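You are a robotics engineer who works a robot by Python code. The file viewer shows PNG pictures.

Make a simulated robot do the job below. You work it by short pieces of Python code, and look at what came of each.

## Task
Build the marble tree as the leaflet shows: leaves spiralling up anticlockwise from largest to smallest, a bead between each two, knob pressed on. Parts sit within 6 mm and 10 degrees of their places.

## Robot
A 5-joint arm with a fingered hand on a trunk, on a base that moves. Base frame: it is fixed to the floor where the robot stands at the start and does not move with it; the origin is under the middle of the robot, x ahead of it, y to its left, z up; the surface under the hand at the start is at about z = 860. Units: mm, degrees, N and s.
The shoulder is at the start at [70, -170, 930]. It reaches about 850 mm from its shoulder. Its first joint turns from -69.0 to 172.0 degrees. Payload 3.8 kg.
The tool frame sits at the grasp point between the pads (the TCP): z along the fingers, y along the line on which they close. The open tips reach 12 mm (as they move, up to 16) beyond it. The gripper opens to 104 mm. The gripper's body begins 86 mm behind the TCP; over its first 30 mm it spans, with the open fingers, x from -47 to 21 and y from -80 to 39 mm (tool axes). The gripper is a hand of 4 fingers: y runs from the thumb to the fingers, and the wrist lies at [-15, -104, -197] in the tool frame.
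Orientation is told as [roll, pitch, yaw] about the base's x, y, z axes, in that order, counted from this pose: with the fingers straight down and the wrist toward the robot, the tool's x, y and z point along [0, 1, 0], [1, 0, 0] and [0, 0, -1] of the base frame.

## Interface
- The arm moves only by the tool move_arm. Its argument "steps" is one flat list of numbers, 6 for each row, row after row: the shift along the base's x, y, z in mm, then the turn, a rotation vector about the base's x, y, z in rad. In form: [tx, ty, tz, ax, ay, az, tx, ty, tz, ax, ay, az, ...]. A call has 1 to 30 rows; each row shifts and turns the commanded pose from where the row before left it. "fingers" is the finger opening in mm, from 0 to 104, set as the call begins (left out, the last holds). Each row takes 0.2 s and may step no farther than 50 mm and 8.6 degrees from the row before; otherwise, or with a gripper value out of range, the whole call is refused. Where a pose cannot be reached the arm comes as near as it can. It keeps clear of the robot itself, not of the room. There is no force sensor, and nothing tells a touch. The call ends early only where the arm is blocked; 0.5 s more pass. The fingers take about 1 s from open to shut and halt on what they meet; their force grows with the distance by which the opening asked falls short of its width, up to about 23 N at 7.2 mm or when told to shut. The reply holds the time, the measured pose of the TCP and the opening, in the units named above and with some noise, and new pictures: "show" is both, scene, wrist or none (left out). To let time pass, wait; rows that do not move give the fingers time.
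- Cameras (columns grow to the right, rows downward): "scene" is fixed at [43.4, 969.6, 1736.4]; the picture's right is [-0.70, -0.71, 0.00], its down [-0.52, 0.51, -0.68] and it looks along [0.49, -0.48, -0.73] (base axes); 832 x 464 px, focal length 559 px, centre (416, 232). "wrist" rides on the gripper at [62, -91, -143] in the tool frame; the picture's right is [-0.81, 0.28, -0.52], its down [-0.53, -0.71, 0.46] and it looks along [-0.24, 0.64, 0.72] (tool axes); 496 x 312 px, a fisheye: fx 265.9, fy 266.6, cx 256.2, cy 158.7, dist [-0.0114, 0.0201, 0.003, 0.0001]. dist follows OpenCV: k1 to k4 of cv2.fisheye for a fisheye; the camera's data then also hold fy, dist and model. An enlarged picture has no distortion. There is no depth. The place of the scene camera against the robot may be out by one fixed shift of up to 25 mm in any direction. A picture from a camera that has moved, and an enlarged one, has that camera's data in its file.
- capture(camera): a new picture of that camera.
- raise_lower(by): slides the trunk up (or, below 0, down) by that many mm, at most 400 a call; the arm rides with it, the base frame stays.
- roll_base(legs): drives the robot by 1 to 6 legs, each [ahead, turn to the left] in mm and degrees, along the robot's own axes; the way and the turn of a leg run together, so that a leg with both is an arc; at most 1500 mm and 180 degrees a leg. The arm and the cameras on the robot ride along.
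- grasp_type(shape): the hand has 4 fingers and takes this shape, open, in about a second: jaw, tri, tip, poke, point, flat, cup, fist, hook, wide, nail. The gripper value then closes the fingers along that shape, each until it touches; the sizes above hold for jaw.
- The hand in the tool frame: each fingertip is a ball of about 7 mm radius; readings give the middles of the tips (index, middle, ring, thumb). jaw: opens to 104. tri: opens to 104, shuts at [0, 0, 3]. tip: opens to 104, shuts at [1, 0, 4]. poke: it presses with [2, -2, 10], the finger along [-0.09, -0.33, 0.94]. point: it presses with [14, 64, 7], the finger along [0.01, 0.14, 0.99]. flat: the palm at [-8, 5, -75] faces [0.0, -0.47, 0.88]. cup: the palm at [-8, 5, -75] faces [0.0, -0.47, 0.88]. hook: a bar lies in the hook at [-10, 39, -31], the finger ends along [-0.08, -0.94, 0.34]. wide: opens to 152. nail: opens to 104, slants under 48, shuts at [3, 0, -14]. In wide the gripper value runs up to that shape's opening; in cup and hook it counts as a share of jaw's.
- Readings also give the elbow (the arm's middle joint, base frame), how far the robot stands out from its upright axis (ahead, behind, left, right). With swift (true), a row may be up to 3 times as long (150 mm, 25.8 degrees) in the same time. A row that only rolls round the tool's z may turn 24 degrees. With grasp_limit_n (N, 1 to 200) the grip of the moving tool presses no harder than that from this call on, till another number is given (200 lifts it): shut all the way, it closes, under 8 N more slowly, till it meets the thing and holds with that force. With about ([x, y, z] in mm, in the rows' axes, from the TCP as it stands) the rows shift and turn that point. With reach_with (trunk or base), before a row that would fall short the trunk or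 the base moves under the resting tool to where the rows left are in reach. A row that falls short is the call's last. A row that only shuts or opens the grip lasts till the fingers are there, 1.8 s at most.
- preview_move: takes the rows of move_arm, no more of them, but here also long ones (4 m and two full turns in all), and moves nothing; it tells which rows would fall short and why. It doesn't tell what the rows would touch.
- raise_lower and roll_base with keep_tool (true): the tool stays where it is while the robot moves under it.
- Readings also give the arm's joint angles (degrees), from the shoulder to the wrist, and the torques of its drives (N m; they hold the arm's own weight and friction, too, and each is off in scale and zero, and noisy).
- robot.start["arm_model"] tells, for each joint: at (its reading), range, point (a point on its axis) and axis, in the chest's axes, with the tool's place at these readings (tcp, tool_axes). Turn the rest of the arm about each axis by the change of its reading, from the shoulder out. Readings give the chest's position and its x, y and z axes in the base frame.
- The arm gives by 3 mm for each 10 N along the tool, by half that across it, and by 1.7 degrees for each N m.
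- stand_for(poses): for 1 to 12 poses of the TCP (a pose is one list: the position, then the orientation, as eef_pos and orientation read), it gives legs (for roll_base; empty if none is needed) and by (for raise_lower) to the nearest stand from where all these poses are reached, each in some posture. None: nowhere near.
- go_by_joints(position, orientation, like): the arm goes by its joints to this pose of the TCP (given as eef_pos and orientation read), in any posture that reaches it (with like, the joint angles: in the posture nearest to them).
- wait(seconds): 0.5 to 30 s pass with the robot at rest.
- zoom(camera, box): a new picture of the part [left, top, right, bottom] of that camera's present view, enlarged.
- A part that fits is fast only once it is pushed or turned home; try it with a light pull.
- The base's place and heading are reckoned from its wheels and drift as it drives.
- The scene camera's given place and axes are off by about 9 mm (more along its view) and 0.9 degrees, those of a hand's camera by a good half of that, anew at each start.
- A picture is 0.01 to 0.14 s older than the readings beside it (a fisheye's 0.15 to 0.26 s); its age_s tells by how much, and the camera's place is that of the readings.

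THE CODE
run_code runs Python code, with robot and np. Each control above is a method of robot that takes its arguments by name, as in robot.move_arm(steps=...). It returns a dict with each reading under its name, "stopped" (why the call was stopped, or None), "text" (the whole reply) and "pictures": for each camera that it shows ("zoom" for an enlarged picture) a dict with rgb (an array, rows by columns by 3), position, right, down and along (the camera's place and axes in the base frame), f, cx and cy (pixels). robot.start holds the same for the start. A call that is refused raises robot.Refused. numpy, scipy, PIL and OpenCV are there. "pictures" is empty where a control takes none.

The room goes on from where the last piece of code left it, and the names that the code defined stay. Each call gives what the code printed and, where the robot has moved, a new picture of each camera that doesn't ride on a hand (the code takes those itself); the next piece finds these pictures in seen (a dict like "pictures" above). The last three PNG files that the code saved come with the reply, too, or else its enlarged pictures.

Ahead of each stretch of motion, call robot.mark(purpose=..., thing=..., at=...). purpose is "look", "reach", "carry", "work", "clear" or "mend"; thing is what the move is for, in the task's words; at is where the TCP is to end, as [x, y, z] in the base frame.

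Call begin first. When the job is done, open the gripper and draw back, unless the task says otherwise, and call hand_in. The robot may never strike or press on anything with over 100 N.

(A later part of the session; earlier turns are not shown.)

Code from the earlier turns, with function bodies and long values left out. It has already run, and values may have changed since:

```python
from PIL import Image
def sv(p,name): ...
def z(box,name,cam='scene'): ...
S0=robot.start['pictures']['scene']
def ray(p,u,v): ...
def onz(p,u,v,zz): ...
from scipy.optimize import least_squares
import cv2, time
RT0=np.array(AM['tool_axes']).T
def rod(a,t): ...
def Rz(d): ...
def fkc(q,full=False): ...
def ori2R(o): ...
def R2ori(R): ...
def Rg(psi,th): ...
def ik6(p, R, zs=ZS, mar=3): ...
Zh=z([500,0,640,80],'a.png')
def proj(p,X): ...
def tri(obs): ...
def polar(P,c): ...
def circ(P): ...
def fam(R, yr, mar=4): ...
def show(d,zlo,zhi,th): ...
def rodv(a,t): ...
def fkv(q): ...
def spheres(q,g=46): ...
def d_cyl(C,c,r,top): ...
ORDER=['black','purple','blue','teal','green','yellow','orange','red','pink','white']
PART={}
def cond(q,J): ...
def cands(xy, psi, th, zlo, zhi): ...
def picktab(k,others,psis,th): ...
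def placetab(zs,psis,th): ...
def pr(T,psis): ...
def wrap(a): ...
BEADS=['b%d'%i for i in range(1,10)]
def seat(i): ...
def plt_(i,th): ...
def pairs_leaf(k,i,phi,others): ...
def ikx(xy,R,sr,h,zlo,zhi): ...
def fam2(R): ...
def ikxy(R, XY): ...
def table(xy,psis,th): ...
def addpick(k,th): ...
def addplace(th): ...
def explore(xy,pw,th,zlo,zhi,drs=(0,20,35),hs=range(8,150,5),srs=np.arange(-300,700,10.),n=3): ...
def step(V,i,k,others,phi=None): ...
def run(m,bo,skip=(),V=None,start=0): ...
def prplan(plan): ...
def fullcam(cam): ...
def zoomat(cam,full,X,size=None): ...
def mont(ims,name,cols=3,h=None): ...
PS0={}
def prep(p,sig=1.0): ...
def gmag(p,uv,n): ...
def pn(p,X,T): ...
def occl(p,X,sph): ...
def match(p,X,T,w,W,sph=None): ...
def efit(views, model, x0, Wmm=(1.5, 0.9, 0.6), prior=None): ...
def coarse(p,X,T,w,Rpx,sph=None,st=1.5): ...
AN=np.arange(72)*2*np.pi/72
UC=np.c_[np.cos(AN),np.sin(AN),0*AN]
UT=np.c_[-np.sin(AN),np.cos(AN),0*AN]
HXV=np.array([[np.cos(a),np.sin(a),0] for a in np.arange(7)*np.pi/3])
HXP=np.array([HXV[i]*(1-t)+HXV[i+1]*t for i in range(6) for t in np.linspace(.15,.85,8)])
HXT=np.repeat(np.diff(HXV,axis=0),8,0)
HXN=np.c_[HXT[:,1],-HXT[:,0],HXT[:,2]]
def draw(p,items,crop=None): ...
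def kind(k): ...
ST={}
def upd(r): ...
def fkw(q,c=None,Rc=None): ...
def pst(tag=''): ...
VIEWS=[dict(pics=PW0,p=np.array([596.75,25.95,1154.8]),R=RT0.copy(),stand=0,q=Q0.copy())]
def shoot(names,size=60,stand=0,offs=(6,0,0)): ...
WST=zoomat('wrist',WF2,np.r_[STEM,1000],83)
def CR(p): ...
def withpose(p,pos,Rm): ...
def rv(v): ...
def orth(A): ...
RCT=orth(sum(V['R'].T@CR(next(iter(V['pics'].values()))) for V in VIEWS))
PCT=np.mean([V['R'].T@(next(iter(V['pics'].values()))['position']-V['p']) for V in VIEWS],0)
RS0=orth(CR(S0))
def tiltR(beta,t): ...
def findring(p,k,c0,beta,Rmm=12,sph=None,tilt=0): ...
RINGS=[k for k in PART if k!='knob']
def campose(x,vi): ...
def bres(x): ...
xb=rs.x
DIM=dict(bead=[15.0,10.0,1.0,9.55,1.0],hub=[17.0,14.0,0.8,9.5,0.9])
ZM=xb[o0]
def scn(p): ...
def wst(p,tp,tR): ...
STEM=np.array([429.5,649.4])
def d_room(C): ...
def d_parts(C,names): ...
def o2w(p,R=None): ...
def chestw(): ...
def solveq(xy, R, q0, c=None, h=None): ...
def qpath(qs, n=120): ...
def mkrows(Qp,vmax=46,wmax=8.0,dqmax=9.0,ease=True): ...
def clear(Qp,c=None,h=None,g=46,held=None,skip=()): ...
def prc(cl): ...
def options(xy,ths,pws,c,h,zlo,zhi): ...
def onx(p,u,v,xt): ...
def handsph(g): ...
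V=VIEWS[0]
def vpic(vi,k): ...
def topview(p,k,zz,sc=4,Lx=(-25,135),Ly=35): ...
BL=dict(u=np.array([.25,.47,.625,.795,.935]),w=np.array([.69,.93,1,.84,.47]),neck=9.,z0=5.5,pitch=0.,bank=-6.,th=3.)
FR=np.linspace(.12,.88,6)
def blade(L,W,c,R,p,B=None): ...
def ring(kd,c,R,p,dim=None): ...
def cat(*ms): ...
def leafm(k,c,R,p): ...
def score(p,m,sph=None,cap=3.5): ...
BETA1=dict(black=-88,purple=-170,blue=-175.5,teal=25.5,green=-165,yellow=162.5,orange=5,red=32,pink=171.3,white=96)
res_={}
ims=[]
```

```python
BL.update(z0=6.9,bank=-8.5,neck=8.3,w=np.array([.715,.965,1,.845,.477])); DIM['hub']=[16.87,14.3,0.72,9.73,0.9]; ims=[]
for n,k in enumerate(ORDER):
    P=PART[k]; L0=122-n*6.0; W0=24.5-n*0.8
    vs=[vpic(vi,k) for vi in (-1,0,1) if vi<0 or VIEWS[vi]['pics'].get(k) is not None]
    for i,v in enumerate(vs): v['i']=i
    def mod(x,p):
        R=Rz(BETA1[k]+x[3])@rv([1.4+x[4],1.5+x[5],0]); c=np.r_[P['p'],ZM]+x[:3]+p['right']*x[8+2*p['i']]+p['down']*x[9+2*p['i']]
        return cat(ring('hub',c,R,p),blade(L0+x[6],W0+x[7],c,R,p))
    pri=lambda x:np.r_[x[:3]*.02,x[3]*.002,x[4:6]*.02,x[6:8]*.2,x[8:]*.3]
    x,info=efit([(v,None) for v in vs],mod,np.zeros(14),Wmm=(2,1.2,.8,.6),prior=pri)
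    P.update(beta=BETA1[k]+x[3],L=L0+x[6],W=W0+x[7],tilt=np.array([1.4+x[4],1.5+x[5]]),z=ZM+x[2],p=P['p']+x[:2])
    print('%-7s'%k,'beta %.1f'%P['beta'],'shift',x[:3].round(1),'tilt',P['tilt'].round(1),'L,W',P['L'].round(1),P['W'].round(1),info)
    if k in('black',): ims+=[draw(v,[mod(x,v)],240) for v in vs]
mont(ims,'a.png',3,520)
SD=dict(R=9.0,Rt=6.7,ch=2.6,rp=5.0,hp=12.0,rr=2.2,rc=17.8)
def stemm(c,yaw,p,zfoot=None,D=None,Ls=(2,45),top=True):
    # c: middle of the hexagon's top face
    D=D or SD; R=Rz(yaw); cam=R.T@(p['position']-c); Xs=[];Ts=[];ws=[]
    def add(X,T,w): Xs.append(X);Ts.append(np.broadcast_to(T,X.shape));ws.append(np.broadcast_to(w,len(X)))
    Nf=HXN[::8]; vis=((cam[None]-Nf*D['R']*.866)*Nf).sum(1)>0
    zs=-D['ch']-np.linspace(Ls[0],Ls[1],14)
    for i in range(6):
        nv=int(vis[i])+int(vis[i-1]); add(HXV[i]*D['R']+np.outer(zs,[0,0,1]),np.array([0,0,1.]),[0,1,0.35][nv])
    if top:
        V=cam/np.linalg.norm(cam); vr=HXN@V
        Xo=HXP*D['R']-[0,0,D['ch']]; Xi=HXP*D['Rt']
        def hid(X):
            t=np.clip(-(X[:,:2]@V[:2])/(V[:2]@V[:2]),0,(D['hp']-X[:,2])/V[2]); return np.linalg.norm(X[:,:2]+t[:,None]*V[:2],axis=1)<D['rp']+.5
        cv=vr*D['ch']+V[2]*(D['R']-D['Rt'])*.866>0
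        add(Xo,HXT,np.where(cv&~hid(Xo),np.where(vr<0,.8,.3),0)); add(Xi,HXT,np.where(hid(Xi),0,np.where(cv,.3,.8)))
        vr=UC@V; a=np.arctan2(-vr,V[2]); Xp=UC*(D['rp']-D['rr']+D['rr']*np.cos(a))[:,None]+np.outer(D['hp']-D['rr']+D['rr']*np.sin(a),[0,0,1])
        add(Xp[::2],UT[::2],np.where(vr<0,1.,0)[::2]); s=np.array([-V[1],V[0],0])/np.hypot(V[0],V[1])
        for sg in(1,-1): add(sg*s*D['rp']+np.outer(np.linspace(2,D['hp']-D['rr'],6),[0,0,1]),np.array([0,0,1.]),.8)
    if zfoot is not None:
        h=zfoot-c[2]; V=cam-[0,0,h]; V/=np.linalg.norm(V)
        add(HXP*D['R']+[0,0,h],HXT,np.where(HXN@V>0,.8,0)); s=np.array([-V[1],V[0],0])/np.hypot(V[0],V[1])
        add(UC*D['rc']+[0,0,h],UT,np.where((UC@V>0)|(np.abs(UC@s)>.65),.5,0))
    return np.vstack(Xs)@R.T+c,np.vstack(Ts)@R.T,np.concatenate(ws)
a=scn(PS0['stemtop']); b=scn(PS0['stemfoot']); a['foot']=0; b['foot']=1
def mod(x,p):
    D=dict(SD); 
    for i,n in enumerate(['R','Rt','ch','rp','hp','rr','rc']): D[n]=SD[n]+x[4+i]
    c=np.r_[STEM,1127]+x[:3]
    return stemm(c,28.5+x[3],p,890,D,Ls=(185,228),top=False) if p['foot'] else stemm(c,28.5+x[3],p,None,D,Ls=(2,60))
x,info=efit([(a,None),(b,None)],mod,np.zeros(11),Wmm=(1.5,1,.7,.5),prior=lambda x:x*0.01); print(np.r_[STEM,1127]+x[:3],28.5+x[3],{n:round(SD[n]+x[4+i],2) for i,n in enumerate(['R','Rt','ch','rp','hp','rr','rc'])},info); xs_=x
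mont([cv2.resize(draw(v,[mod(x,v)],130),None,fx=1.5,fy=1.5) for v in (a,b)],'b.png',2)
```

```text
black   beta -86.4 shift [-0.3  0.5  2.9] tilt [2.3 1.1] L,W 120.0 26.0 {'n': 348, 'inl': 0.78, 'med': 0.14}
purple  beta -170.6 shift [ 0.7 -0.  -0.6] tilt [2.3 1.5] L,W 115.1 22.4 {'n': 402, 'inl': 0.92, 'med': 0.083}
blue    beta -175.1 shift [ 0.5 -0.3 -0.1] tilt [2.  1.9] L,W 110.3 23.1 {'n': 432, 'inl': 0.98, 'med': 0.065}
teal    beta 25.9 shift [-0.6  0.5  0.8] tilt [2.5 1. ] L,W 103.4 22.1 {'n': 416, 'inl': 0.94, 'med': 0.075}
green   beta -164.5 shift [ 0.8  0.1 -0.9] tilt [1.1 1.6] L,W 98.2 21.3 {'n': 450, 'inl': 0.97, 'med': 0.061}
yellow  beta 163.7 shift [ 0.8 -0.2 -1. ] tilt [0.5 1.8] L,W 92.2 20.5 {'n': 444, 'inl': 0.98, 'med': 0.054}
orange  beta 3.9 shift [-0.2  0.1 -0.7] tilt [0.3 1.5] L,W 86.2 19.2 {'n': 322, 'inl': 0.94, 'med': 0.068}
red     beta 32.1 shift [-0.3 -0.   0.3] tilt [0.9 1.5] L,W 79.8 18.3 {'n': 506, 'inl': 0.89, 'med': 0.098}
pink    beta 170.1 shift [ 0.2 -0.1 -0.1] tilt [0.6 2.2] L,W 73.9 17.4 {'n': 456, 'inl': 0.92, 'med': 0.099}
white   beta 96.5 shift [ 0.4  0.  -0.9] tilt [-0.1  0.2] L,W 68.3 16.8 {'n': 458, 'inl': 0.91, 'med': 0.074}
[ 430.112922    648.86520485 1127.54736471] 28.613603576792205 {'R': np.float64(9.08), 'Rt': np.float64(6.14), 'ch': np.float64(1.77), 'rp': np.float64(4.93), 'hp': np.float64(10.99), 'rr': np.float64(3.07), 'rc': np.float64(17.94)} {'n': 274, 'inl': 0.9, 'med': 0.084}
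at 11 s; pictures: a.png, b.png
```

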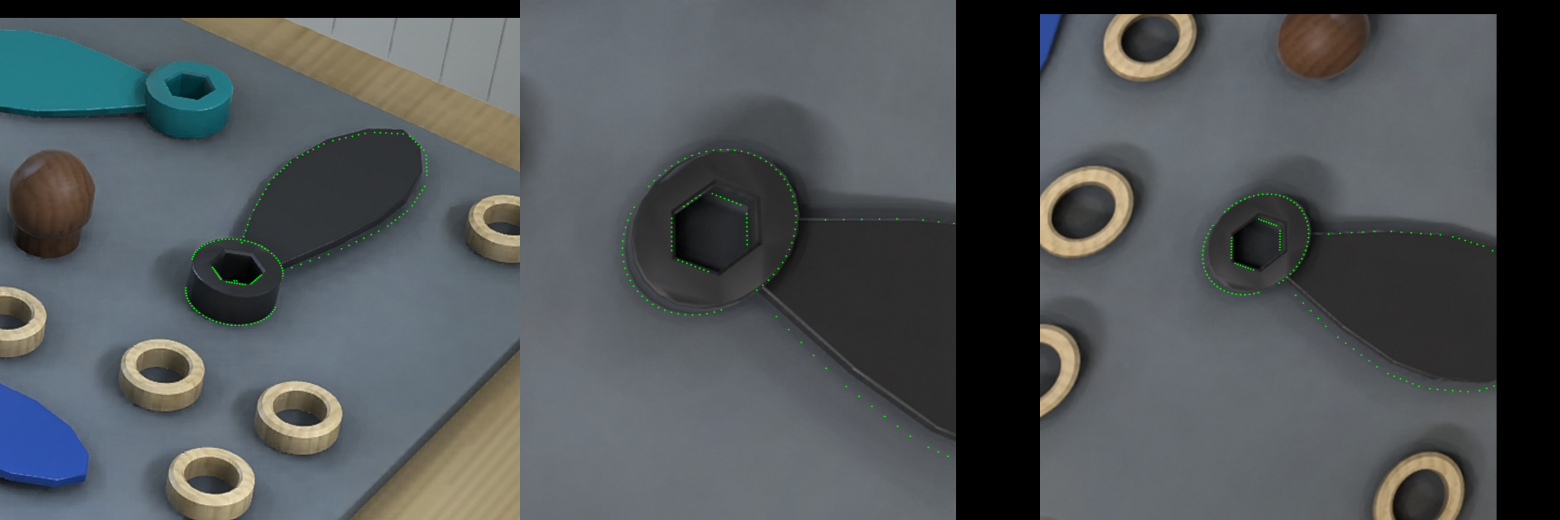

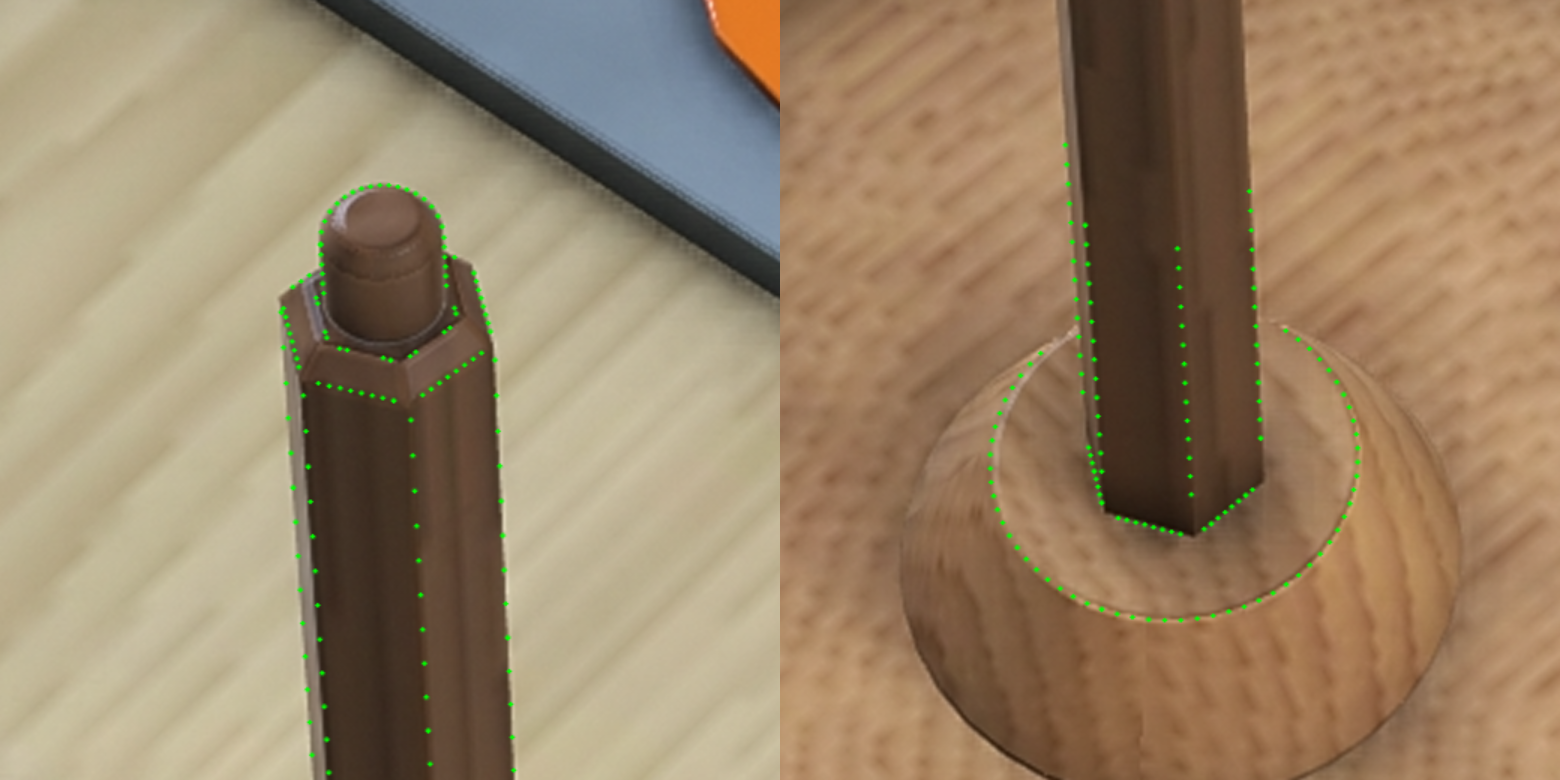

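```python
SD.update(R=9.1,Rt=6.3,ch=2.0,rp=4.95,hp=11.2,rr=3.0,rc=17.95); STEM=np.array([430.1,648.9]); ZHEX=1127.4; YAW=28.6
PART['black'].update(beta=-85.5,L=122.,W=24.5,tilt=np.array([2.4,1.5]),z=ZM); PART['purple'].update(W=23.7,L=116.,beta=-171.2)
PIN=np.array([0.5,-0.5,3.0])
R1=Rg(208,42); xy=PART['black']['p']-(R1@PIN)[:2]
q1,dz=solveq(xy,R1,[38,31,14,-105,-155]); print(q1,ST['c'][2]+dz)
for via in ([],[[85,15,22,-105,-70]]):
    Qp=qpath([ST['q']]+via+[q1]); prc(clear(Qp,g=54)); rows,Q=mkrows(Qp); print(len(rows)); p,R,_,J=fkv(Q)
    print((p@ST['Rc'].T+ST['c'])[::3].round(0).tolist()); print(np.linalg.svd(J,compute_uv=False)[:,-1].round(2))
Qp=qpath([ST['q'],q1]); rows,Q=mkrows(Qp)
print(robot.preview_move(steps=rows[:30].ravel().tolist())['text'])
```

```text
[  36.64521625   30.96333223   15.86360549 -106.14209805 -154.62358877] 938.6683738064955
{'table': (70, 1.0), 'wall': (193, 1.0), 'parts': (37, 1.0), 'stem': (116, 0.58), 'tree': (235, 0.7)}
26
[[182.0, 570.0, 1680.0], [252.0, 586.0, 1596.0], [330.0, 585.0, 1486.0], [398.0, 561.0, 1372.0], [457.0, 513.0, 1260.0], [505.0, 442.0, 1156.0], [542.0, 349.0, 1065.0], [569.0, 238.0, 993.0], [586.0, 113.0, 946.0]]
[0.13 0.12 0.11 0.1  0.09 0.08 0.07 0.06 0.06 0.05 0.06 0.06 0.06 0.07 0.08 0.09 0.1  0.11 0.13 0.14 0.15 0.17 0.18 0.2  0.22 0.23 0.23]
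{'table': (70, 1.0), 'wall': (193, 0.85), 'parts': (37, 1.0), 'stem': (193, 0.61), 'tree': (294, 0.74)}
27
[[182.0, 570.0, 1680.0], [276.0, 581.0, 1627.0], [379.0, 576.0, 1542.0], [466.0, 551.0, 1444.0], [533.0, 506.0, 1338.0], [580.0, 443.0, 1231.0], [609.0, 361.0, 1130.0], [617.0, 262.0, 1041.0], [606.0, 149.0, 971.0], [590.0, 78.0, 939.0]]
[0.13 0.12 0.11 0.1  0.09 0.09 0.1  0.1  0.11 0.11 0.12 0.13 0.14 0.15 0.15 0.16 0.17 0.18 0.18 0.19 0.2  0.21 0.21 0.22 0.22 0.23 0.23 0.23]
every row is in reach
fingertips at the last pose, as now bent (base frame): [[539.0, 49.0, 938.0], [575.0, 113.0, 968.0], [569.0, 130.0, 964.0], [643.0, 105.0, 938.0]]
at 11 s; pictures: scene
```

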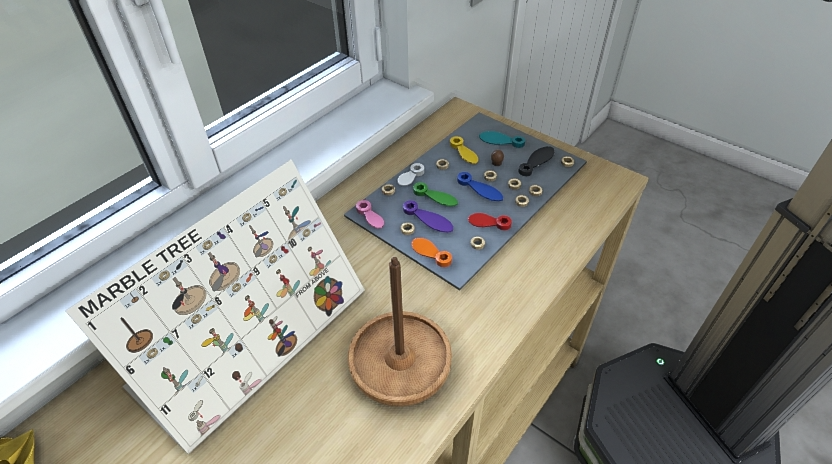

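```python
LOG=[]
def movq(qs,fingers=None,check=True,**kw):
    Qp=qpath([ST['q']]+list(qs)); rows,Q=mkrows(Qp,**{k:kw.pop(k) for k in ('vmax','wmax') if k in kw})
    for i in range(0,len(rows),30):
        st=rows[i:i+30].ravel().tolist()
        if check:
            t=robot.preview_move(steps=st)['text']
            if not t.startswith('every row'): print('PREVIEW',t); return None
        a=dict(steps=st,**kw)
        if fingers is not None: a['fingers']=fingers
        r=upd(robot.move_arm(**a))
        if r['stopped']: print('STOPPED',r['text']); return r
    print('rows',len(rows),'q err',(ST['q']-qs[-1]).round(1)); return r
r=movq([[85,15,22,-105,-70],q1],fingers=54); pst(); print(r['text'])
WF=fullcam('wrist'); mont([WF['rgb']],'w.png',h=624)
SC=scn(fullcam('scene')); sv(zoomat('scene',SC,ST['p']+[0,0,10],138),'a.png')
```

```text
rows 27 q err [-0.   0.   0.2 -0.2  0. ]
 t 16.9 tcp [589.5  77.9 939.9] psi -152.0 th 42.0 lev 0.0 q [  36.6   31.    16.1 -106.3 -154.6] chest [   0.8    0.5 1456.4] h 69.76 g 53.0 | fk err [-1.  -1.2 -0.8] [-0.   0.1  0. ] stopped None
time_s: 16.9
eef_pos: [589.5, 77.9, 939.9]
orientation: [42.0, 0.0, -152.0]
grip_width: 53.0
shape: tip
fingertips: [[0.4, 34.4, 4.0], [-9.6, -4.2, -46.7], [-25.3, -6.5, -54.6], [0.3, -35.6, 2.2]]
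joint angles: [36.6, 31.0, 0.0, 16.1, 0.0, -106.3, -154.6]
joint torques: [11.56, 4.98, -1.05, 2.53, -0.05, -0.43, 0.15]
elbow: [416.9, 132.4, 1238.9]
joints allow a turn about the tool's z of: [0.0, 0.0]
trunk travel left (down, up): [-908.0, 32.0]
robot x, y, heading: [3.3, -1.4, 70.0]
stands out: [510.0, 272.0, 309.0, 567.0]
chest position: [0.8, 0.5, 1456.4]
chest axes: [[0.3459, 0.9383, 0.0], [-0.9383, 0.3459, 0.0003], [0.0003, -0.0001, 1.0]]
at 17 s; pictures: scene, w.png, a.png
```

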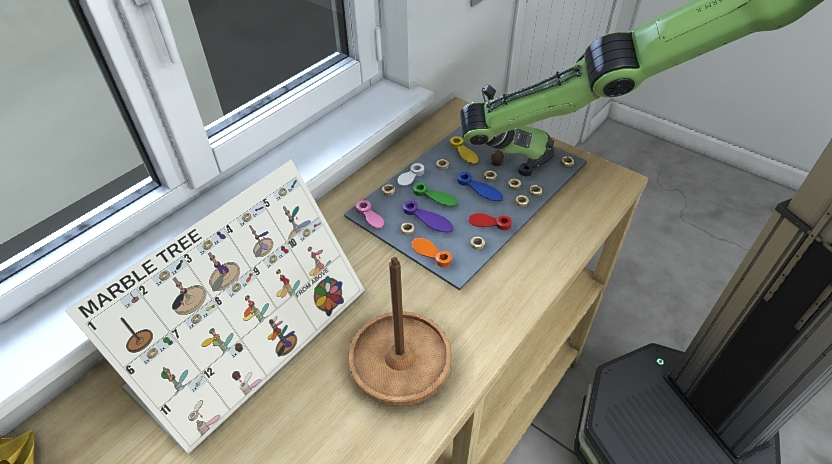

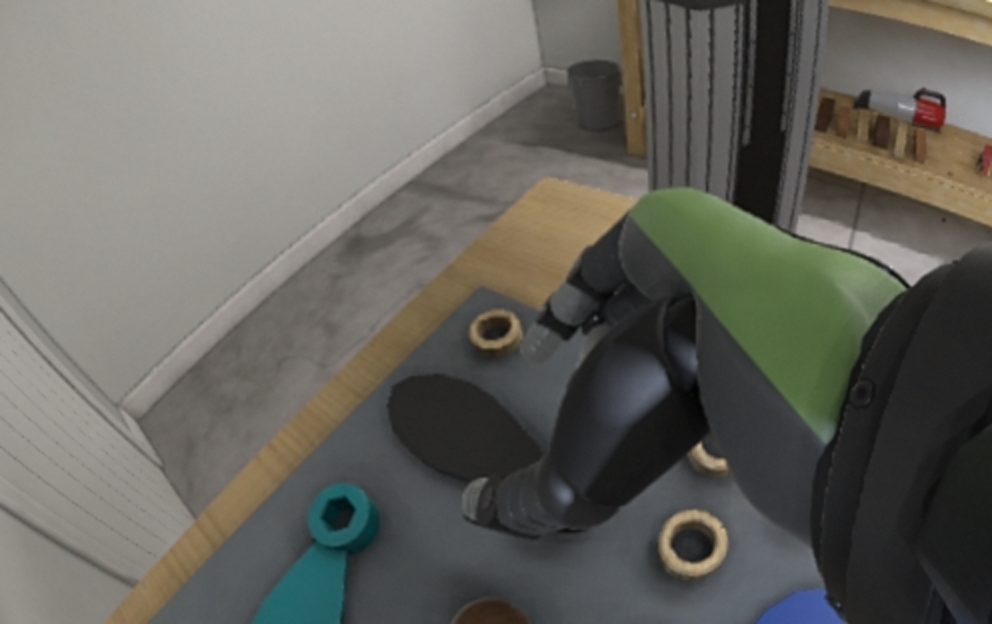

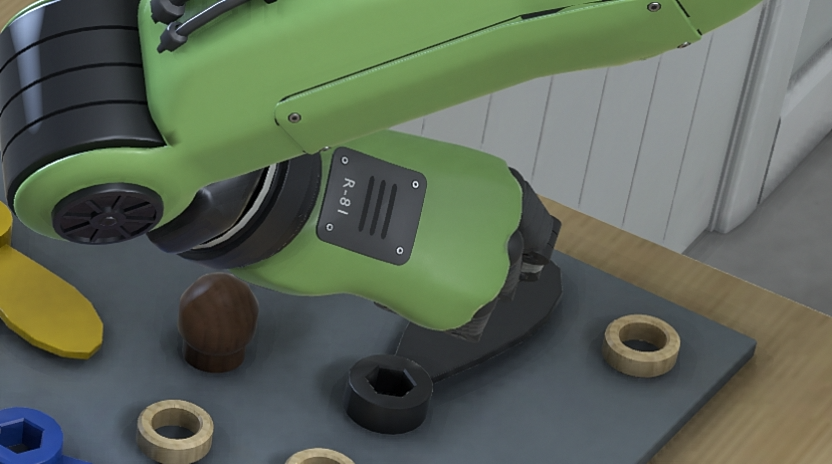

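```python
def wnow(p): 
    tp,tR=o2w(ST['p'],ST['R']); return wst(p,tp,tR)
Wn=wnow(WF); H1={}
for k in ['teal','b1','b5','b4','blue','knob','black']:
    X=np.r_[PART[k]['p'],ZM+7]+(Rz(PART[k]['beta'])[:,0]*60 if k=='black' else 0); H1[k]=zoomat('wrist',Wn,X,90 if k=='black' else 70)
TI=zoomat('wrist',Wn,ST['p']+ST['R']@ST['tips'][0],60); TT=zoomat('wrist',Wn,ST['p']+ST['R']@ST['tips'][3],60)
VH1=dict(p=ST['p'],R=ST['R'],tips=ST['tips'],pics=H1,TI=TI,TT=TT)
def ball(c,r,p,dirn=None,span=90):
    v=c-p['position']; v/=np.linalg.norm(v); a=np.cross(v,[0.3,0.2,1]); a/=np.linalg.norm(a); b=np.cross(v,a)
    U=np.outer(np.cos(AN),a)+np.outer(np.sin(AN),b); w=np.ones(len(AN))
    if dirn is not None:
        d=dirn-v*(dirn@v); d/=np.linalg.norm(d); w=(U@d>np.cos(np.radians(span)))*1.0
    return c+r*U,np.cross(v,U),w
ims=[draw(wnow(p),[ball(ST['p']+ST['R']@ST['tips'][i],7,wnow(p))]) for p,i in((TI,0),(TT,3))]
mont(ims,'a.png',2,800)
a=scn(Zh); tp=np.array([596.7,26,1154.8]); im=draw(a,[ball(tp+RT0@t,7,a) for t in ([.5,58,2.1],[0.2,-59.5,2])])
Image.fromarray(im[380:860,280:1080]).resize((1600,960),Image.BICUBIC).save('b.png')
```

```text
at 17 s; pictures: a.png, b.png
```

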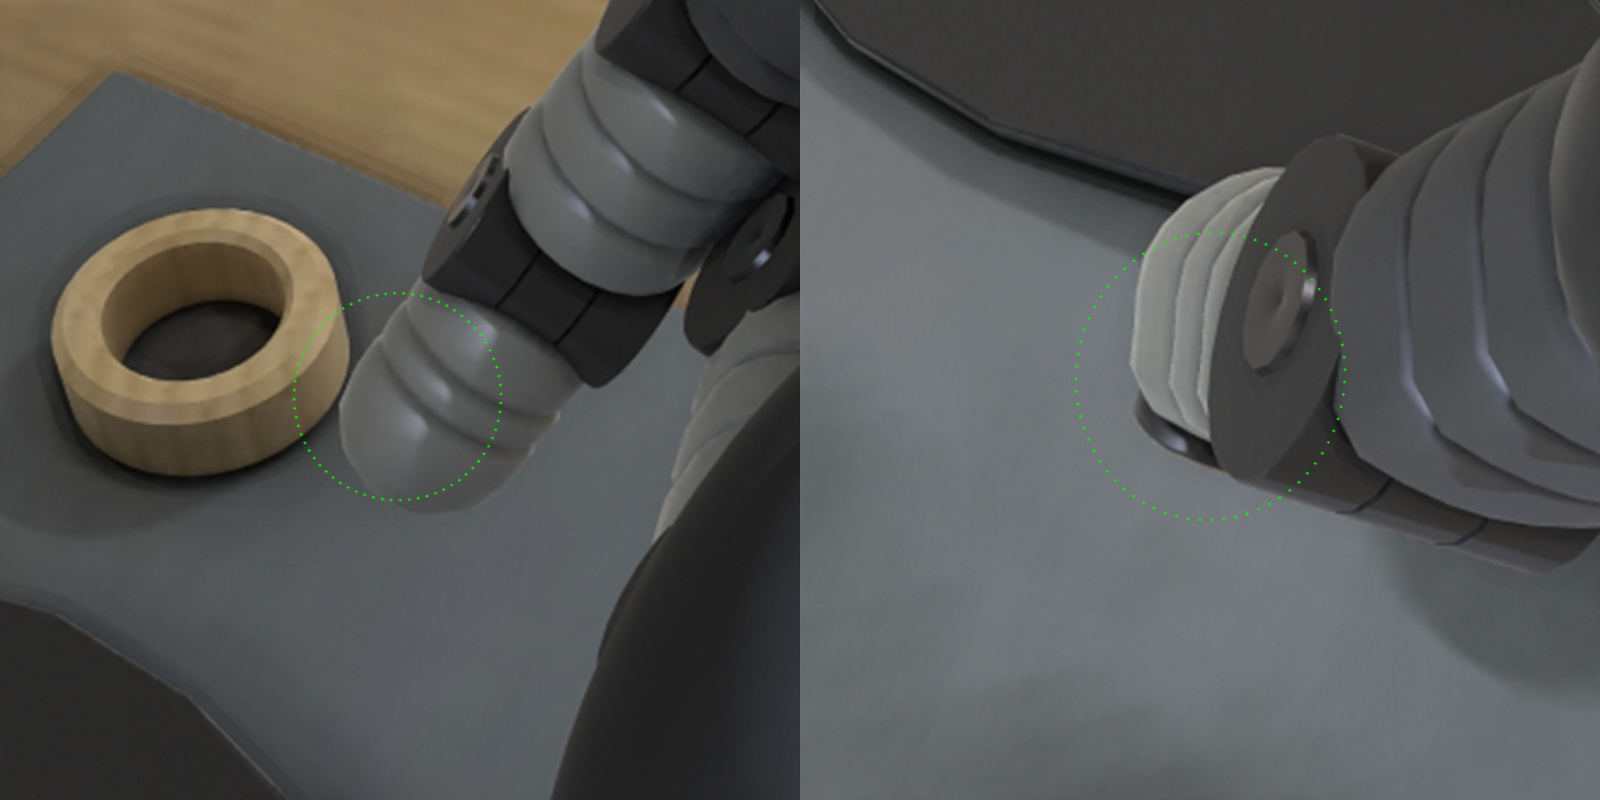

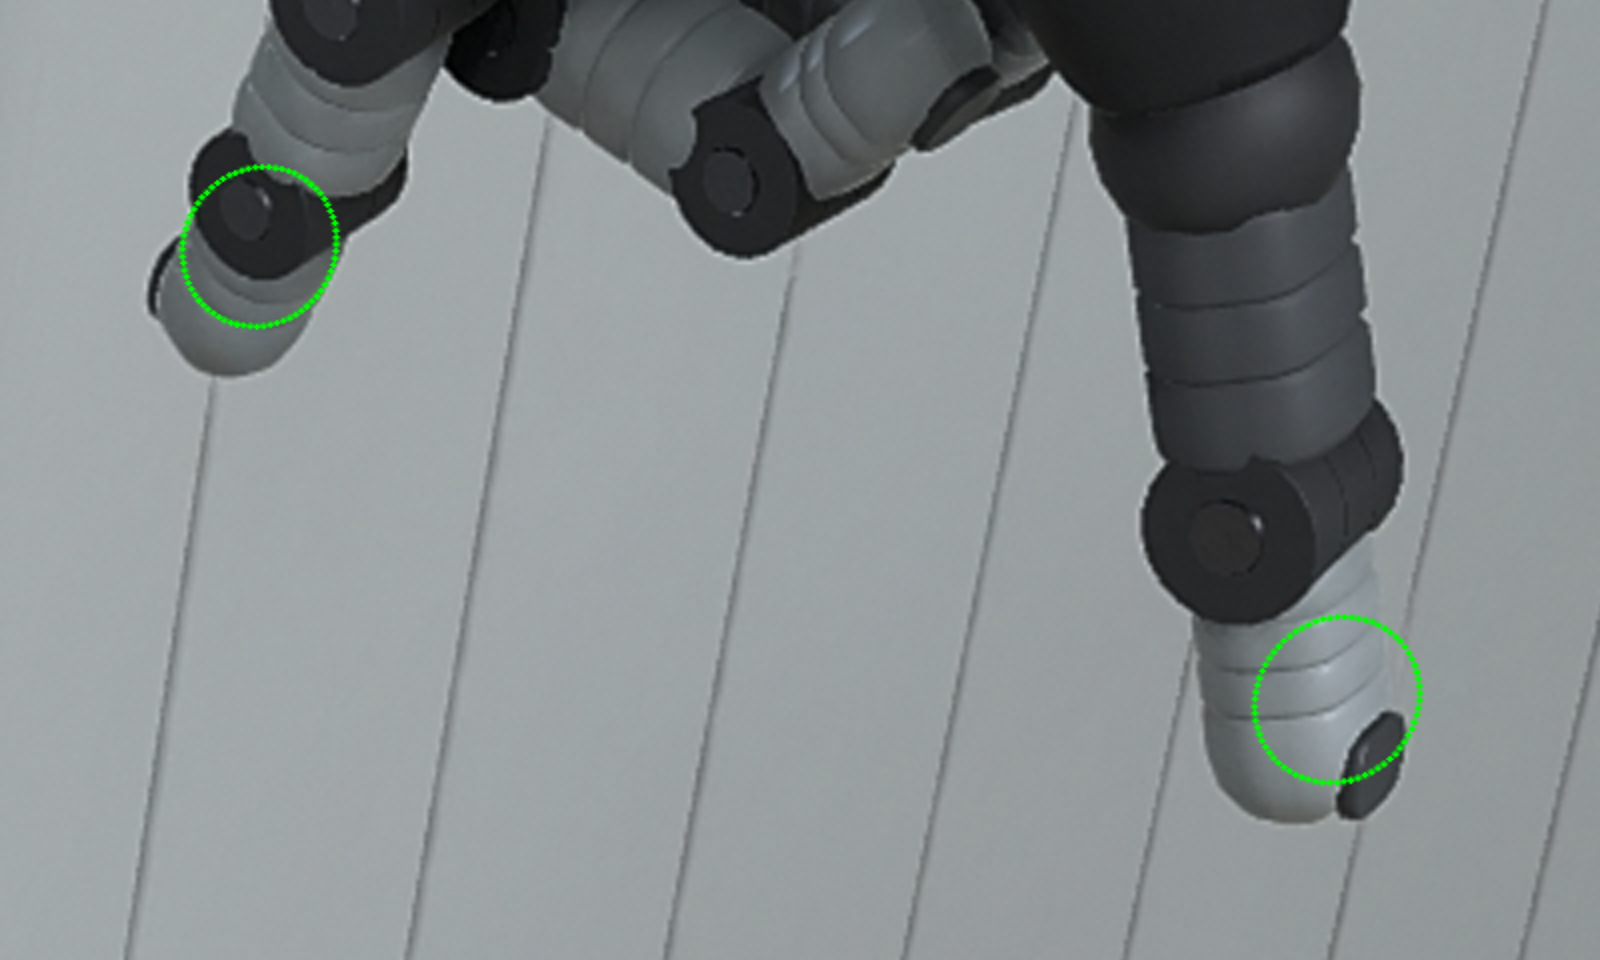

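```python
def partR(k): P=PART[k]; return Rz(P['beta'])@rv([*P['tilt'],0]) if k in ORDER else np.eye(3)
def pmodel(k,c,R,p): return leafm(k,c,R,p) if k in ORDER else ring('bead',c,R,p)
def handw(grow=1.5,tp=None,tR=None,g=None):
    if tp is None: tp,tR=o2w(ST['p'],ST['R'])
    Hs=handsph(ST['g'] if g is None else g)[:20]
    ex=np.array([(Hs[i]+Hs[j])/2 for i,j in((0,1),(1,2),(2,3),(3,4),(5,6),(6,7),(7,8),(8,9))]); Hs=np.vstack([Hs,ex])
    return np.c_[Hs[:,:3]@tR.T+tp,Hs[:,3]+grow]
def locate(p,k,c0=None,R0=None,Rmm=10,sph=None):
    c0=np.r_[PART[k]['p'],ZM] if c0 is None else c0; R0=partR(k) if R0 is None else R0
    X,T,w=pmodel(k,c0,R0,p); sc=p['f']/((c0-p['position'])@p['along'])
    d=coarse(p,X,T,w,Rmm*sc,sph,st=max(1.0,0.35*sc,Rmm*sc/45)); c=onz(p,*(proj(p,c0)[0]+d),c0[2]); dr=(c-p['position']); dr/=np.linalg.norm(dr)
    mod=lambda x,p: pmodel(k,c+[x[0],x[1],0]+dr*x[3],Rz(x[2])@R0,p)
    x,info=efit([(p,sph)],mod,np.zeros(4),Wmm=(1.2,.8,.55),prior=lambda x:np.array([x[2]*0.02,x[3]*0.002]))
    cc=c+[x[0],x[1],0]+dr*x[3]; d=CR(p).T@(cc+[0,0,7]-p['position'])
    return dict(k=k,c=cc,dyaw=x[2],d=d/np.linalg.norm(d),dist=np.linalg.norm(d),info=info,m=mod(x,p),pic=p)
OBS=[]
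for k in RINGS:
    for vi in range(-1,3):
        if k=='black' and vi>0: continue
        if vi<0 or VIEWS[vi]['pics'].get(k) is not None: OBS.append(dict(locate(vpic(vi,k),k,Rmm=2),v=vi))
VIEWS.append(dict(p=VH1['p'],R=VH1['R'],pics=H1,stand=1)); ims=[]
for k in ['teal','b1','b5']:
    o=locate(wnow(H1[k]),k,Rmm=15,sph=handw()); OBS.append(dict(o,v=3)); print(k,o['c']-np.r_[PART[k]['p'],ZM],o['dyaw'],o['info']); ims.append(draw(o['pic'],[o['m']]))
mont(ims,'a.png',3,520)
def cray(p,u,v):
    d=np.array([(u-p['cx'])/p['f'],(v-p['cy'])/p['f'],1]); return d/np.linalg.norm(d)
s_=496/800
TIPO=[(3,VH1['tips'][0],cray(TI,443*s_,412*s_)),(3,VH1['tips'][3],cray(TT,468*s_,306*s_)),(3,np.array([.2,-59.6,2]),cray(WST,595*s_,528*s_)),(-1,np.array([.5,58,2.1]),cray(Zh,199,264.5)),(-1,np.array([.2,-59.6,2]),cray(Zh,463,374.5))]
nv=4; o0=12+6*nv; NR=len(RINGS)
def campose(x,vi):
    if vi<0: return S0['position']+x[0:3],rv(x[3:6])@RS0
    V=VIEWS[vi]; e=x[12+6*vi:18+6*vi]; R=rv(e[3:])@V['R']; p=V['p']+e[:3]
    if V['stand']==1: A=Rz(x[-1]); p=A@p+[x[-3],x[-2],0]; R=A@R
    return p+R@(PCT+x[6:9]),R@rv(x[9:12])@RCT
def bres(x,show=False):
    r=[x[0:3]/15,x[3:6]/0.7,x[6:9]/3.5,x[9:12]/0.4,x[12:o0]/np.tile([.6,.6,.6,.08,.08,.08],nv),x[-3:]/[3,3,1.5]]
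    cp={vi:campose(x,vi) for vi in range(-1,nv)}
    for o in OBS:
        if o['info']['inl']<0.75: continue
        i=RINGS.index(o['k']); X=np.r_[x[o0+3+2*i:o0+5+2*i],x[o0]+7+(0.4 if o['k'] in ORDER else 0)]; pos,R=cp[o['v']]; d=R.T@(X-pos); D=np.linalg.norm(d)
        r.append(np.cross(d,o['d'])/0.2); r.append([(o['dist']*(1+x[o0+1+(o['k'] in BEADS)])/D-1)/0.006])
        if show and o['v']==3: print(o['k'],r[-2].round(1),np.round(r[-1],1))
    for vi,t,dd in TIPO:
        if vi<0: pos,R=cp[-1]; d=R.T@(VIEWS[0]['p']+x[12:15]+RT0@t-pos)
        else: d=(rv(x[9:12])@RCT).T@(t-PCT-x[6:9])
        r.append(np.cross(d,dd)/0.7)
        if show: print('tip',r[-1].round(1))
    return np.concatenate(r)
x0=np.r_[xb[:30],np.zeros(6),ZM,0,0,np.concatenate([PART[k]['p'] for k in RINGS]),0,0,0]
rs=least_squares(bres,x0,loss='soft_l1'); xb=rs.x; sd=np.sqrt(np.diag(np.linalg.inv(rs.jac.T@rs.jac))); bres(xb,True)
print('scene',xb[:6].round(2),sd[:6].round(2)); print('hand',xb[6:12].round(2),sd[6:12].round(2)); print(xb[12:o0].round(2)); print('zmat,scale',xb[o0:o0+3].round(3),sd[o0:o0+3].round(3),'drift',xb[-3:].round(2),sd[-3:].round(2),'rms',np.sqrt((rs.fun**2).mean()))
```

```text
teal [-12.10012586   7.34215388   5.75228258] 0.7208366659484925 {'n': 35, 'inl': 0.97, 'med': 0.048}
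b1 [-7.61797662 16.06141749  8.37988082] 17.229308440235574 {'n': 79, 'inl': 1.0, 'med': 0.031}
Traceback (most recent call last):
  File "code39", line 3, in wnow
    tp,tR=o2w(ST['p'],ST['R']); return wst(p,tp,tR)
                                       ~~~^^^^^^^^^
  File "code30", line 9, in wst
    def wst(p,tp,tR): return withpose(p,tp+tR@CAL['hp'],tR@CAL['hR'])
                             ~~~~~~~~^^^^^^^^^^^^^^^^^^^^^^^^^^^^^^^^
  File "code29", line 22, in withpose
    prep(p); q=dict(p); q['position']=pos; q['right'],q['down'],q['along']=Rm.T; return q
    ~~~~^^^
  File "code25", line 4, in prep
    if '_g' not in p:
       ^^^^^^^^^^^^^
TypeError: argument of type 'NoneType' is not iterable
at 17 s; pictures: none, as the robot has not moved
```

```python
print({k:proj(Wn,np.r_[PART[k]['p'],ZM+7])[0].round(0).tolist() for k in PART})
OBS=[o for o in OBS if o['v']<3]; ims=[]
H1['teal2']=zoomat('wrist',Wn,np.r_[PART['teal']['p'],ZM+7]+Rz(26)[:,0]*30,110)
for k,kk in [('teal','teal2'),('b1','b1'),('b4','b4'),('black','black')]:
    o=locate(wnow(H1[kk]),k,c0=np.r_[PART[k]['p'],ZM]+[-10,12,6],Rmm=10,sph=handw(0)); print(k,o['c']-np.r_[PART[k]['p'],ZM],o['dyaw'],o['info']); ims.append(draw(o['pic'],[o['m']]))
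    if k!='black': OBS.append(dict(o,v=3))
mont(ims,'a.png',2,600)
```

```text
{'black': [267.0, 252.0], 'purple': [467.0, 553.0], 'blue': [317.0, 424.0], 'teal': [156.0, 260.0], 'green': [378.0, 549.0], 'yellow': [135.0, 425.0], 'orange': [597.0, 386.0], 'red': [472.0, 288.0], 'pink': [472.0, 677.0], 'white': [271.0, 564.0], 'b1': [235.0, 168.0], 'b2': [344.0, 229.0], 'b3': [389.0, 257.0], 'b4': [327.0, 280.0], 'b5': [296.0, 348.0], 'b6': [240.0, 488.0], 'b7': [381.0, 638.0], 'b8': [544.0, 524.0], 'b9': [540.0, 331.0], 'knob': [228.0, 325.0]}
teal [-12.86904073  11.65931515  -1.18293868] 1.6922398797330658 {'n': 124, 'inl': 0.91, 'med': 0.102}
b1 [-7.70997565 15.9474207   8.23110496] -17.12561604112046 {'n': 82, 'inl': 1.0, 'med': 0.033}
b4 [-16.05235896   9.33065757  -1.13658693] 0.04996233752855347 {'n': 134, 'inl': 1.0, 'med': 0.024}
black [-13.10914259  12.07193008   2.55520368] 1.83133895480659 {'n': 54, 'inl': 0.91, 'med': 0.071}
at 17 s; pictures: a.png
```

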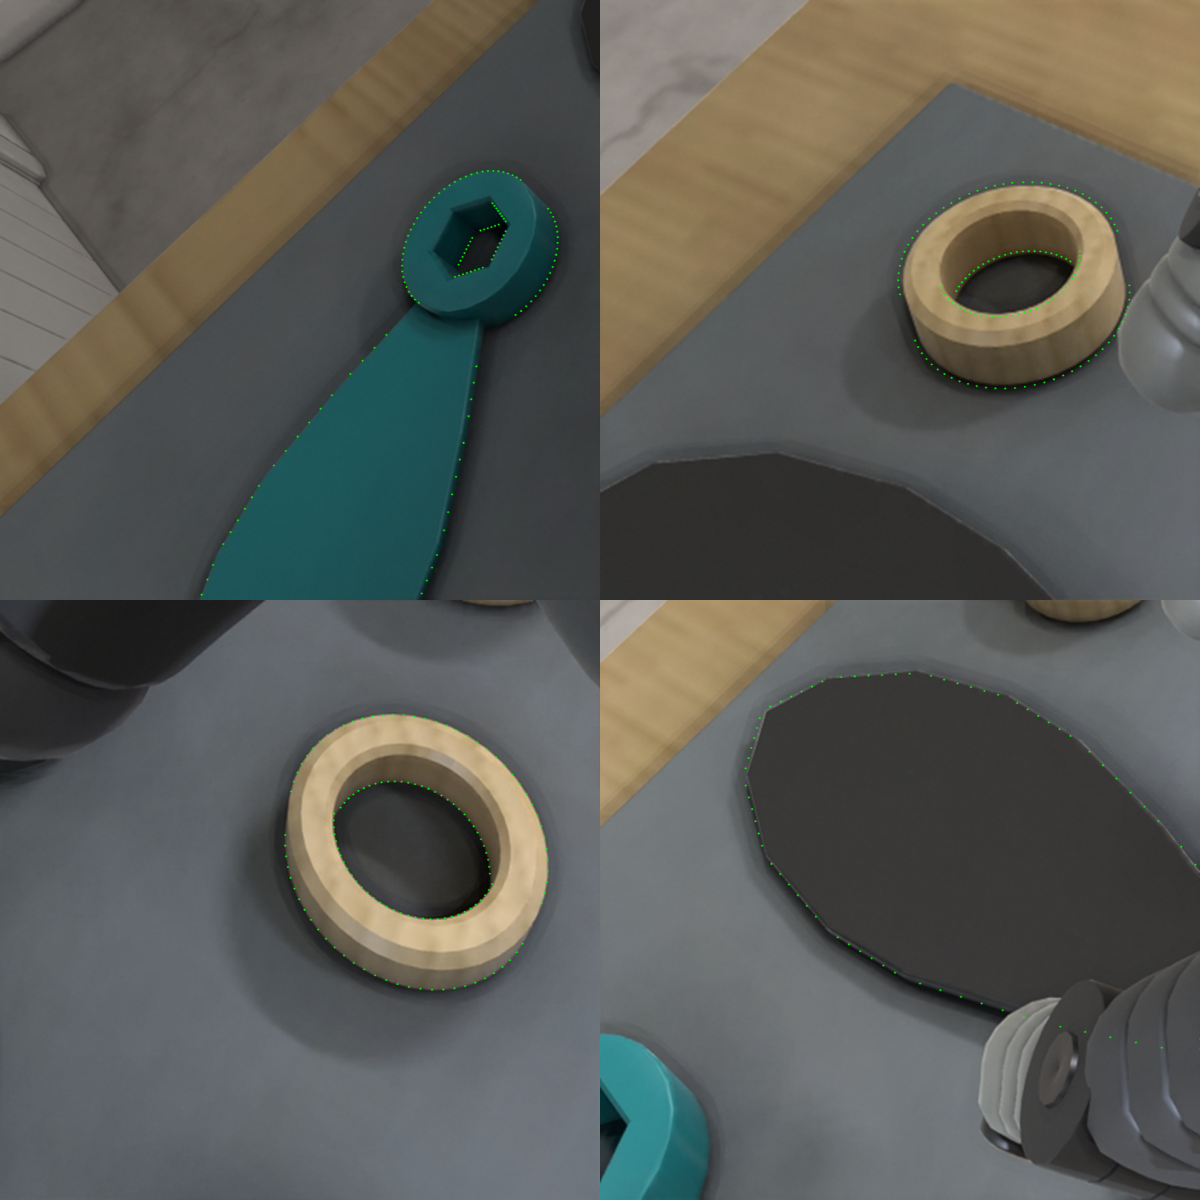

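```python
def gmag(p,uv,n):
    gx,gy=prep(p); sh=uv.shape[:-1]; mx=(uv[...,0]-0.5).astype(np.float32).reshape(sh[0],-1); my=(uv[...,1]-0.5).astype(np.float32).reshape(sh[0],-1)
    a=cv2.remap(gx,mx,my,cv2.INTER_LINEAR).reshape(*sh,3); b=cv2.remap(gy,mx,my,cv2.INTER_LINEAR).reshape(*sh,3)
    g=a*n[...,0:1]+b*n[...,1:2]
    return np.linalg.norm(g,axis=-1) if p.get('col') is None else np.maximum(-(g@p['col']),0)
_ring=ring
def ring(kd,c,R,p,dim=None):
    X,T,w=_ring(kd,c,R,p,dim); T=T.copy(); T[144:]*=-1; return X,T,w
COL={k:np.array([.5,.1,.9]) for k in BEADS}
for k in ORDER:
    p=vpic(-1,k); u,v=proj(p,np.r_[PART[k]['p'],ZM+7]+Rz(PART[k]['beta'])[:,0]*PART[k]['L']*.6)[0].astype(int)
    lab=cv2.cvtColor(np.asarray(p['rgb'])[v-3:v+4,u-3:u+4].astype(np.float32)/255,cv2.COLOR_RGB2Lab).mean((0,1)); ab=lab[1:]-[-1,-5]
    COL[k]=np.r_[0.15 if lab[0]>45 else 0,ab/np.linalg.norm(ab)]
COL['white']=np.array([1.,0,0]); COL['black']=None
def wc(p,k): q=dict(p); prep(p); q['_g']=p['_g']; q['col']=COL.get(k); return q
OBS=[]
for k in RINGS:
    for vi in range(-1,3):
        if k=='black' and vi>0: continue
        if vi<0 or VIEWS[vi]['pics'].get(k) is not None: OBS.append(dict(locate(wc(vpic(vi,k),k),k,Rmm=2),v=vi))
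print([(o['k'],o['v'],o['info']['inl']) for o in OBS if o['info']['inl']<0.8])
for k,kk in [('teal','teal2'),('b1','b1'),('b4','b4')]:
    o=locate(wc(wnow(H1[kk]),k),k,c0=np.r_[PART[k]['p'],ZM]+[-13,11,-1],Rmm=6,sph=handw(0)); print(k,o['c']-np.r_[PART[k]['p'],ZM],o['dyaw'],o['info']); OBS.append(dict(o,v=3))
def cray(p,u,v):
    d=np.array([(u-p['cx'])/p['f'],(v-p['cy'])/p['f'],1]); return d/np.linalg.norm(d)
s_=496/800
TIPO=[(3,VH1['tips'][0],cray(TI,443*s_,412*s_)),(3,VH1['tips'][3],cray(TT,468*s_,306*s_)),(3,np.array([.2,-59.6,2]),cray(WST,595*s_,528*s_)),(-1,np.array([.5,58,2.1]),cray(Zh,199,264.5)),(-1,np.array([.2,-59.6,2]),cray(Zh,463,374.5))]
nv=4; o0=12+6*nv; NR=len(RINGS)
def campose(x,vi):
    if vi<0: return S0['position']+x[0:3],rv(x[3:6])@RS0
    V=VIEWS[vi]; e=x[12+6*vi:18+6*vi]; R=rv(e[3:])@V['R']; p=V['p']+e[:3]
    if V['stand']==1: A=Rz(x[-1]); p=A@p+[x[-3],x[-2],0]; R=A@R
    return p+R@(PCT+x[6:9]),R@rv(x[9:12])@RCT
def bres(x,show=False):
    r=[x[0:3]/15,x[3:6]/0.7,x[6:9]/3.5,x[9:12]/0.4,x[12:o0]/np.tile([.6,.6,.6,.08,.08,.08],nv),x[-3:]/[3,3,1.5]]
    cp={vi:campose(x,vi) for vi in range(-1,nv)}
    for o in OBS:
        if o['info']['inl']<0.75: continue
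        i=RINGS.index(o['k']); X=np.r_[x[o0+3+2*i:o0+5+2*i],x[o0]+7+(0.4 if o['k'] in ORDER else 0)]; pos,R=cp[o['v']]; d=R.T@(X-pos); D=np.linalg.norm(d)
        r.append(np.cross(d,o['d'])/0.2); r.append([(o['dist']*(1+x[o0+1+(o['k'] in BEADS)])/D-1)/0.006])
        if show and o['v']==3: print(o['k'],r[-2].round(1),np.round(r[-1],1))
    for vi,t,dd in TIPO:
        if vi<0: pos,R=cp[-1]; d=R.T@(VIEWS[0]['p']+x[12:15]+RT0@t-pos)
        else: d=(rv(x[9:12])@RCT).T@(t-PCT-x[6:9])
        r.append(np.cross(d,dd)/0.7)
        if show: print('tip',r[-1].round(1))
    return np.concatenate(r)
x0=np.r_[xb[:30],np.zeros(6),ZM,0,0,np.concatenate([PART[k]['p'] for k in RINGS]),0,0,0]
rs=least_squares(bres,x0,loss='soft_l1'); xb=rs.x; sd=np.sqrt(np.diag(np.linalg.inv(rs.jac.T@rs.jac))); bres(xb,True)
print('scene',xb[:6].round(2),sd[:6].round(2)); print('hand',xb[6:12].round(2),sd[6:12].round(2)); print(xb[12:o0].round(2)); print('zmat,scale',xb[o0:o0+3].round(3),sd[o0:o0+3].round(3),'drift',xb[-3:].round(2),sd[-3:].round(2),'rms',np.sqrt((rs.fun**2).mean()))
```

```text
[('purple', 2, 0.75), ('red', 2, 0.73), ('b1', 2, 0.71), ('b3', 1, 0.74), ('b3', 2, 0.78), ('b4', 1, 0.76), ('b5', 2, 0.68), ('b9', 2, 0.76)]
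teal [-12.90752798  11.7764762   -1.00116911] 1.7394331702702117 {'n': 130, 'inl': 0.93, 'med': 0.09}
b1 [-7.03389254 16.92998989  9.45342222] 18.197391555740875 {'n': 70, 'inl': 1.0, 'med': 0.037}
b4 [-16.03678288   9.33562667  -1.08951505] 6.270485762393911e-05 {'n': 134, 'inl': 1.0, 'med': 0.024}
teal [-0.7  0.3 -0.4] [-0.1]
b1 [ 0.7 -0.   0. ] [-7.3]
b4 [ 0.1 -0.5  0.2] [0.3]
tip [ 0.4  2.1 -0.1]
tip [ 1.8 -0.3  0.2]
tip [-0.6  0.7 -0.4]
tip [-1.4  1.3  0.7]
tip [-0.4 -0.4 -0. ]
scene [-16.    31.38  16.97  -0.    -0.84  -0.22] [5.02 3.5  1.77 0.05 0.07 0.29]
hand [ 5.83 -6.3  -8.29  0.11  0.21  0.37] [0.89 0.78 1.08 0.09 0.08 0.29]
[-0.09 -0.02  0.54  0.04 -0.05  0.02  0.13  0.11 -0.78 -0.02  0.01  0.   -0.04 -0.22  0.11 -0.02  0.02  0.01  0.02  0.11 -0.06  0.02 -0.03 -0.02]
zmat,scale [869.088  -0.001   0.002] [1.377 0.002 0.002] drift [ 0.5   5.32 -1.33] [1.51 1.97 0.16] rms 1.9485077086922116
at 17 s; pictures: none, as the robot has not moved
```

```python
p=wc(wnow(H1['b1']),'b1'); c0=np.r_[PART['b1']['p'],ZM]+[-13,11,-1]; sph=handw(0)
X,T,w=ring('bead',c0,np.eye(3),p); print((w>0).sum(),occl(p,X,sph)[w>0].sum(), p['f'])
o=locate(p,'b1',c0=c0,Rmm=6,sph=None); print(o['c']-np.r_[PART['b1']['p'],ZM],o['info'])
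D=X.mean(0)-p['position']; D/=np.linalg.norm(D); C=sph[:,:3]-p['position']; print((np.linalg.norm(np.cross(C,D),axis=1)-sph[:,3]).round(0))
im=draw(Wn,[ball(s[:3],s[3],Wn) for s in sph]); Image.fromarray(im).save('a.png')
mont([draw(p,[o['m']])],'b.png',h=700)
```

```text
129 17 1840.3
[-7.14106796 16.78009019  9.26136719] {'n': 79, 'inl': 1.0, 'med': 0.035}
[47. 37. 27. 15. 18.  5. 12. 24. 38. 43. 23. 43. 30. 48. 29. 47. 38. 28. 31. 38. 42. 31. 20. 15.  8. 18. 31. 40.]
at 17 s; pictures: a.png, b.png
```

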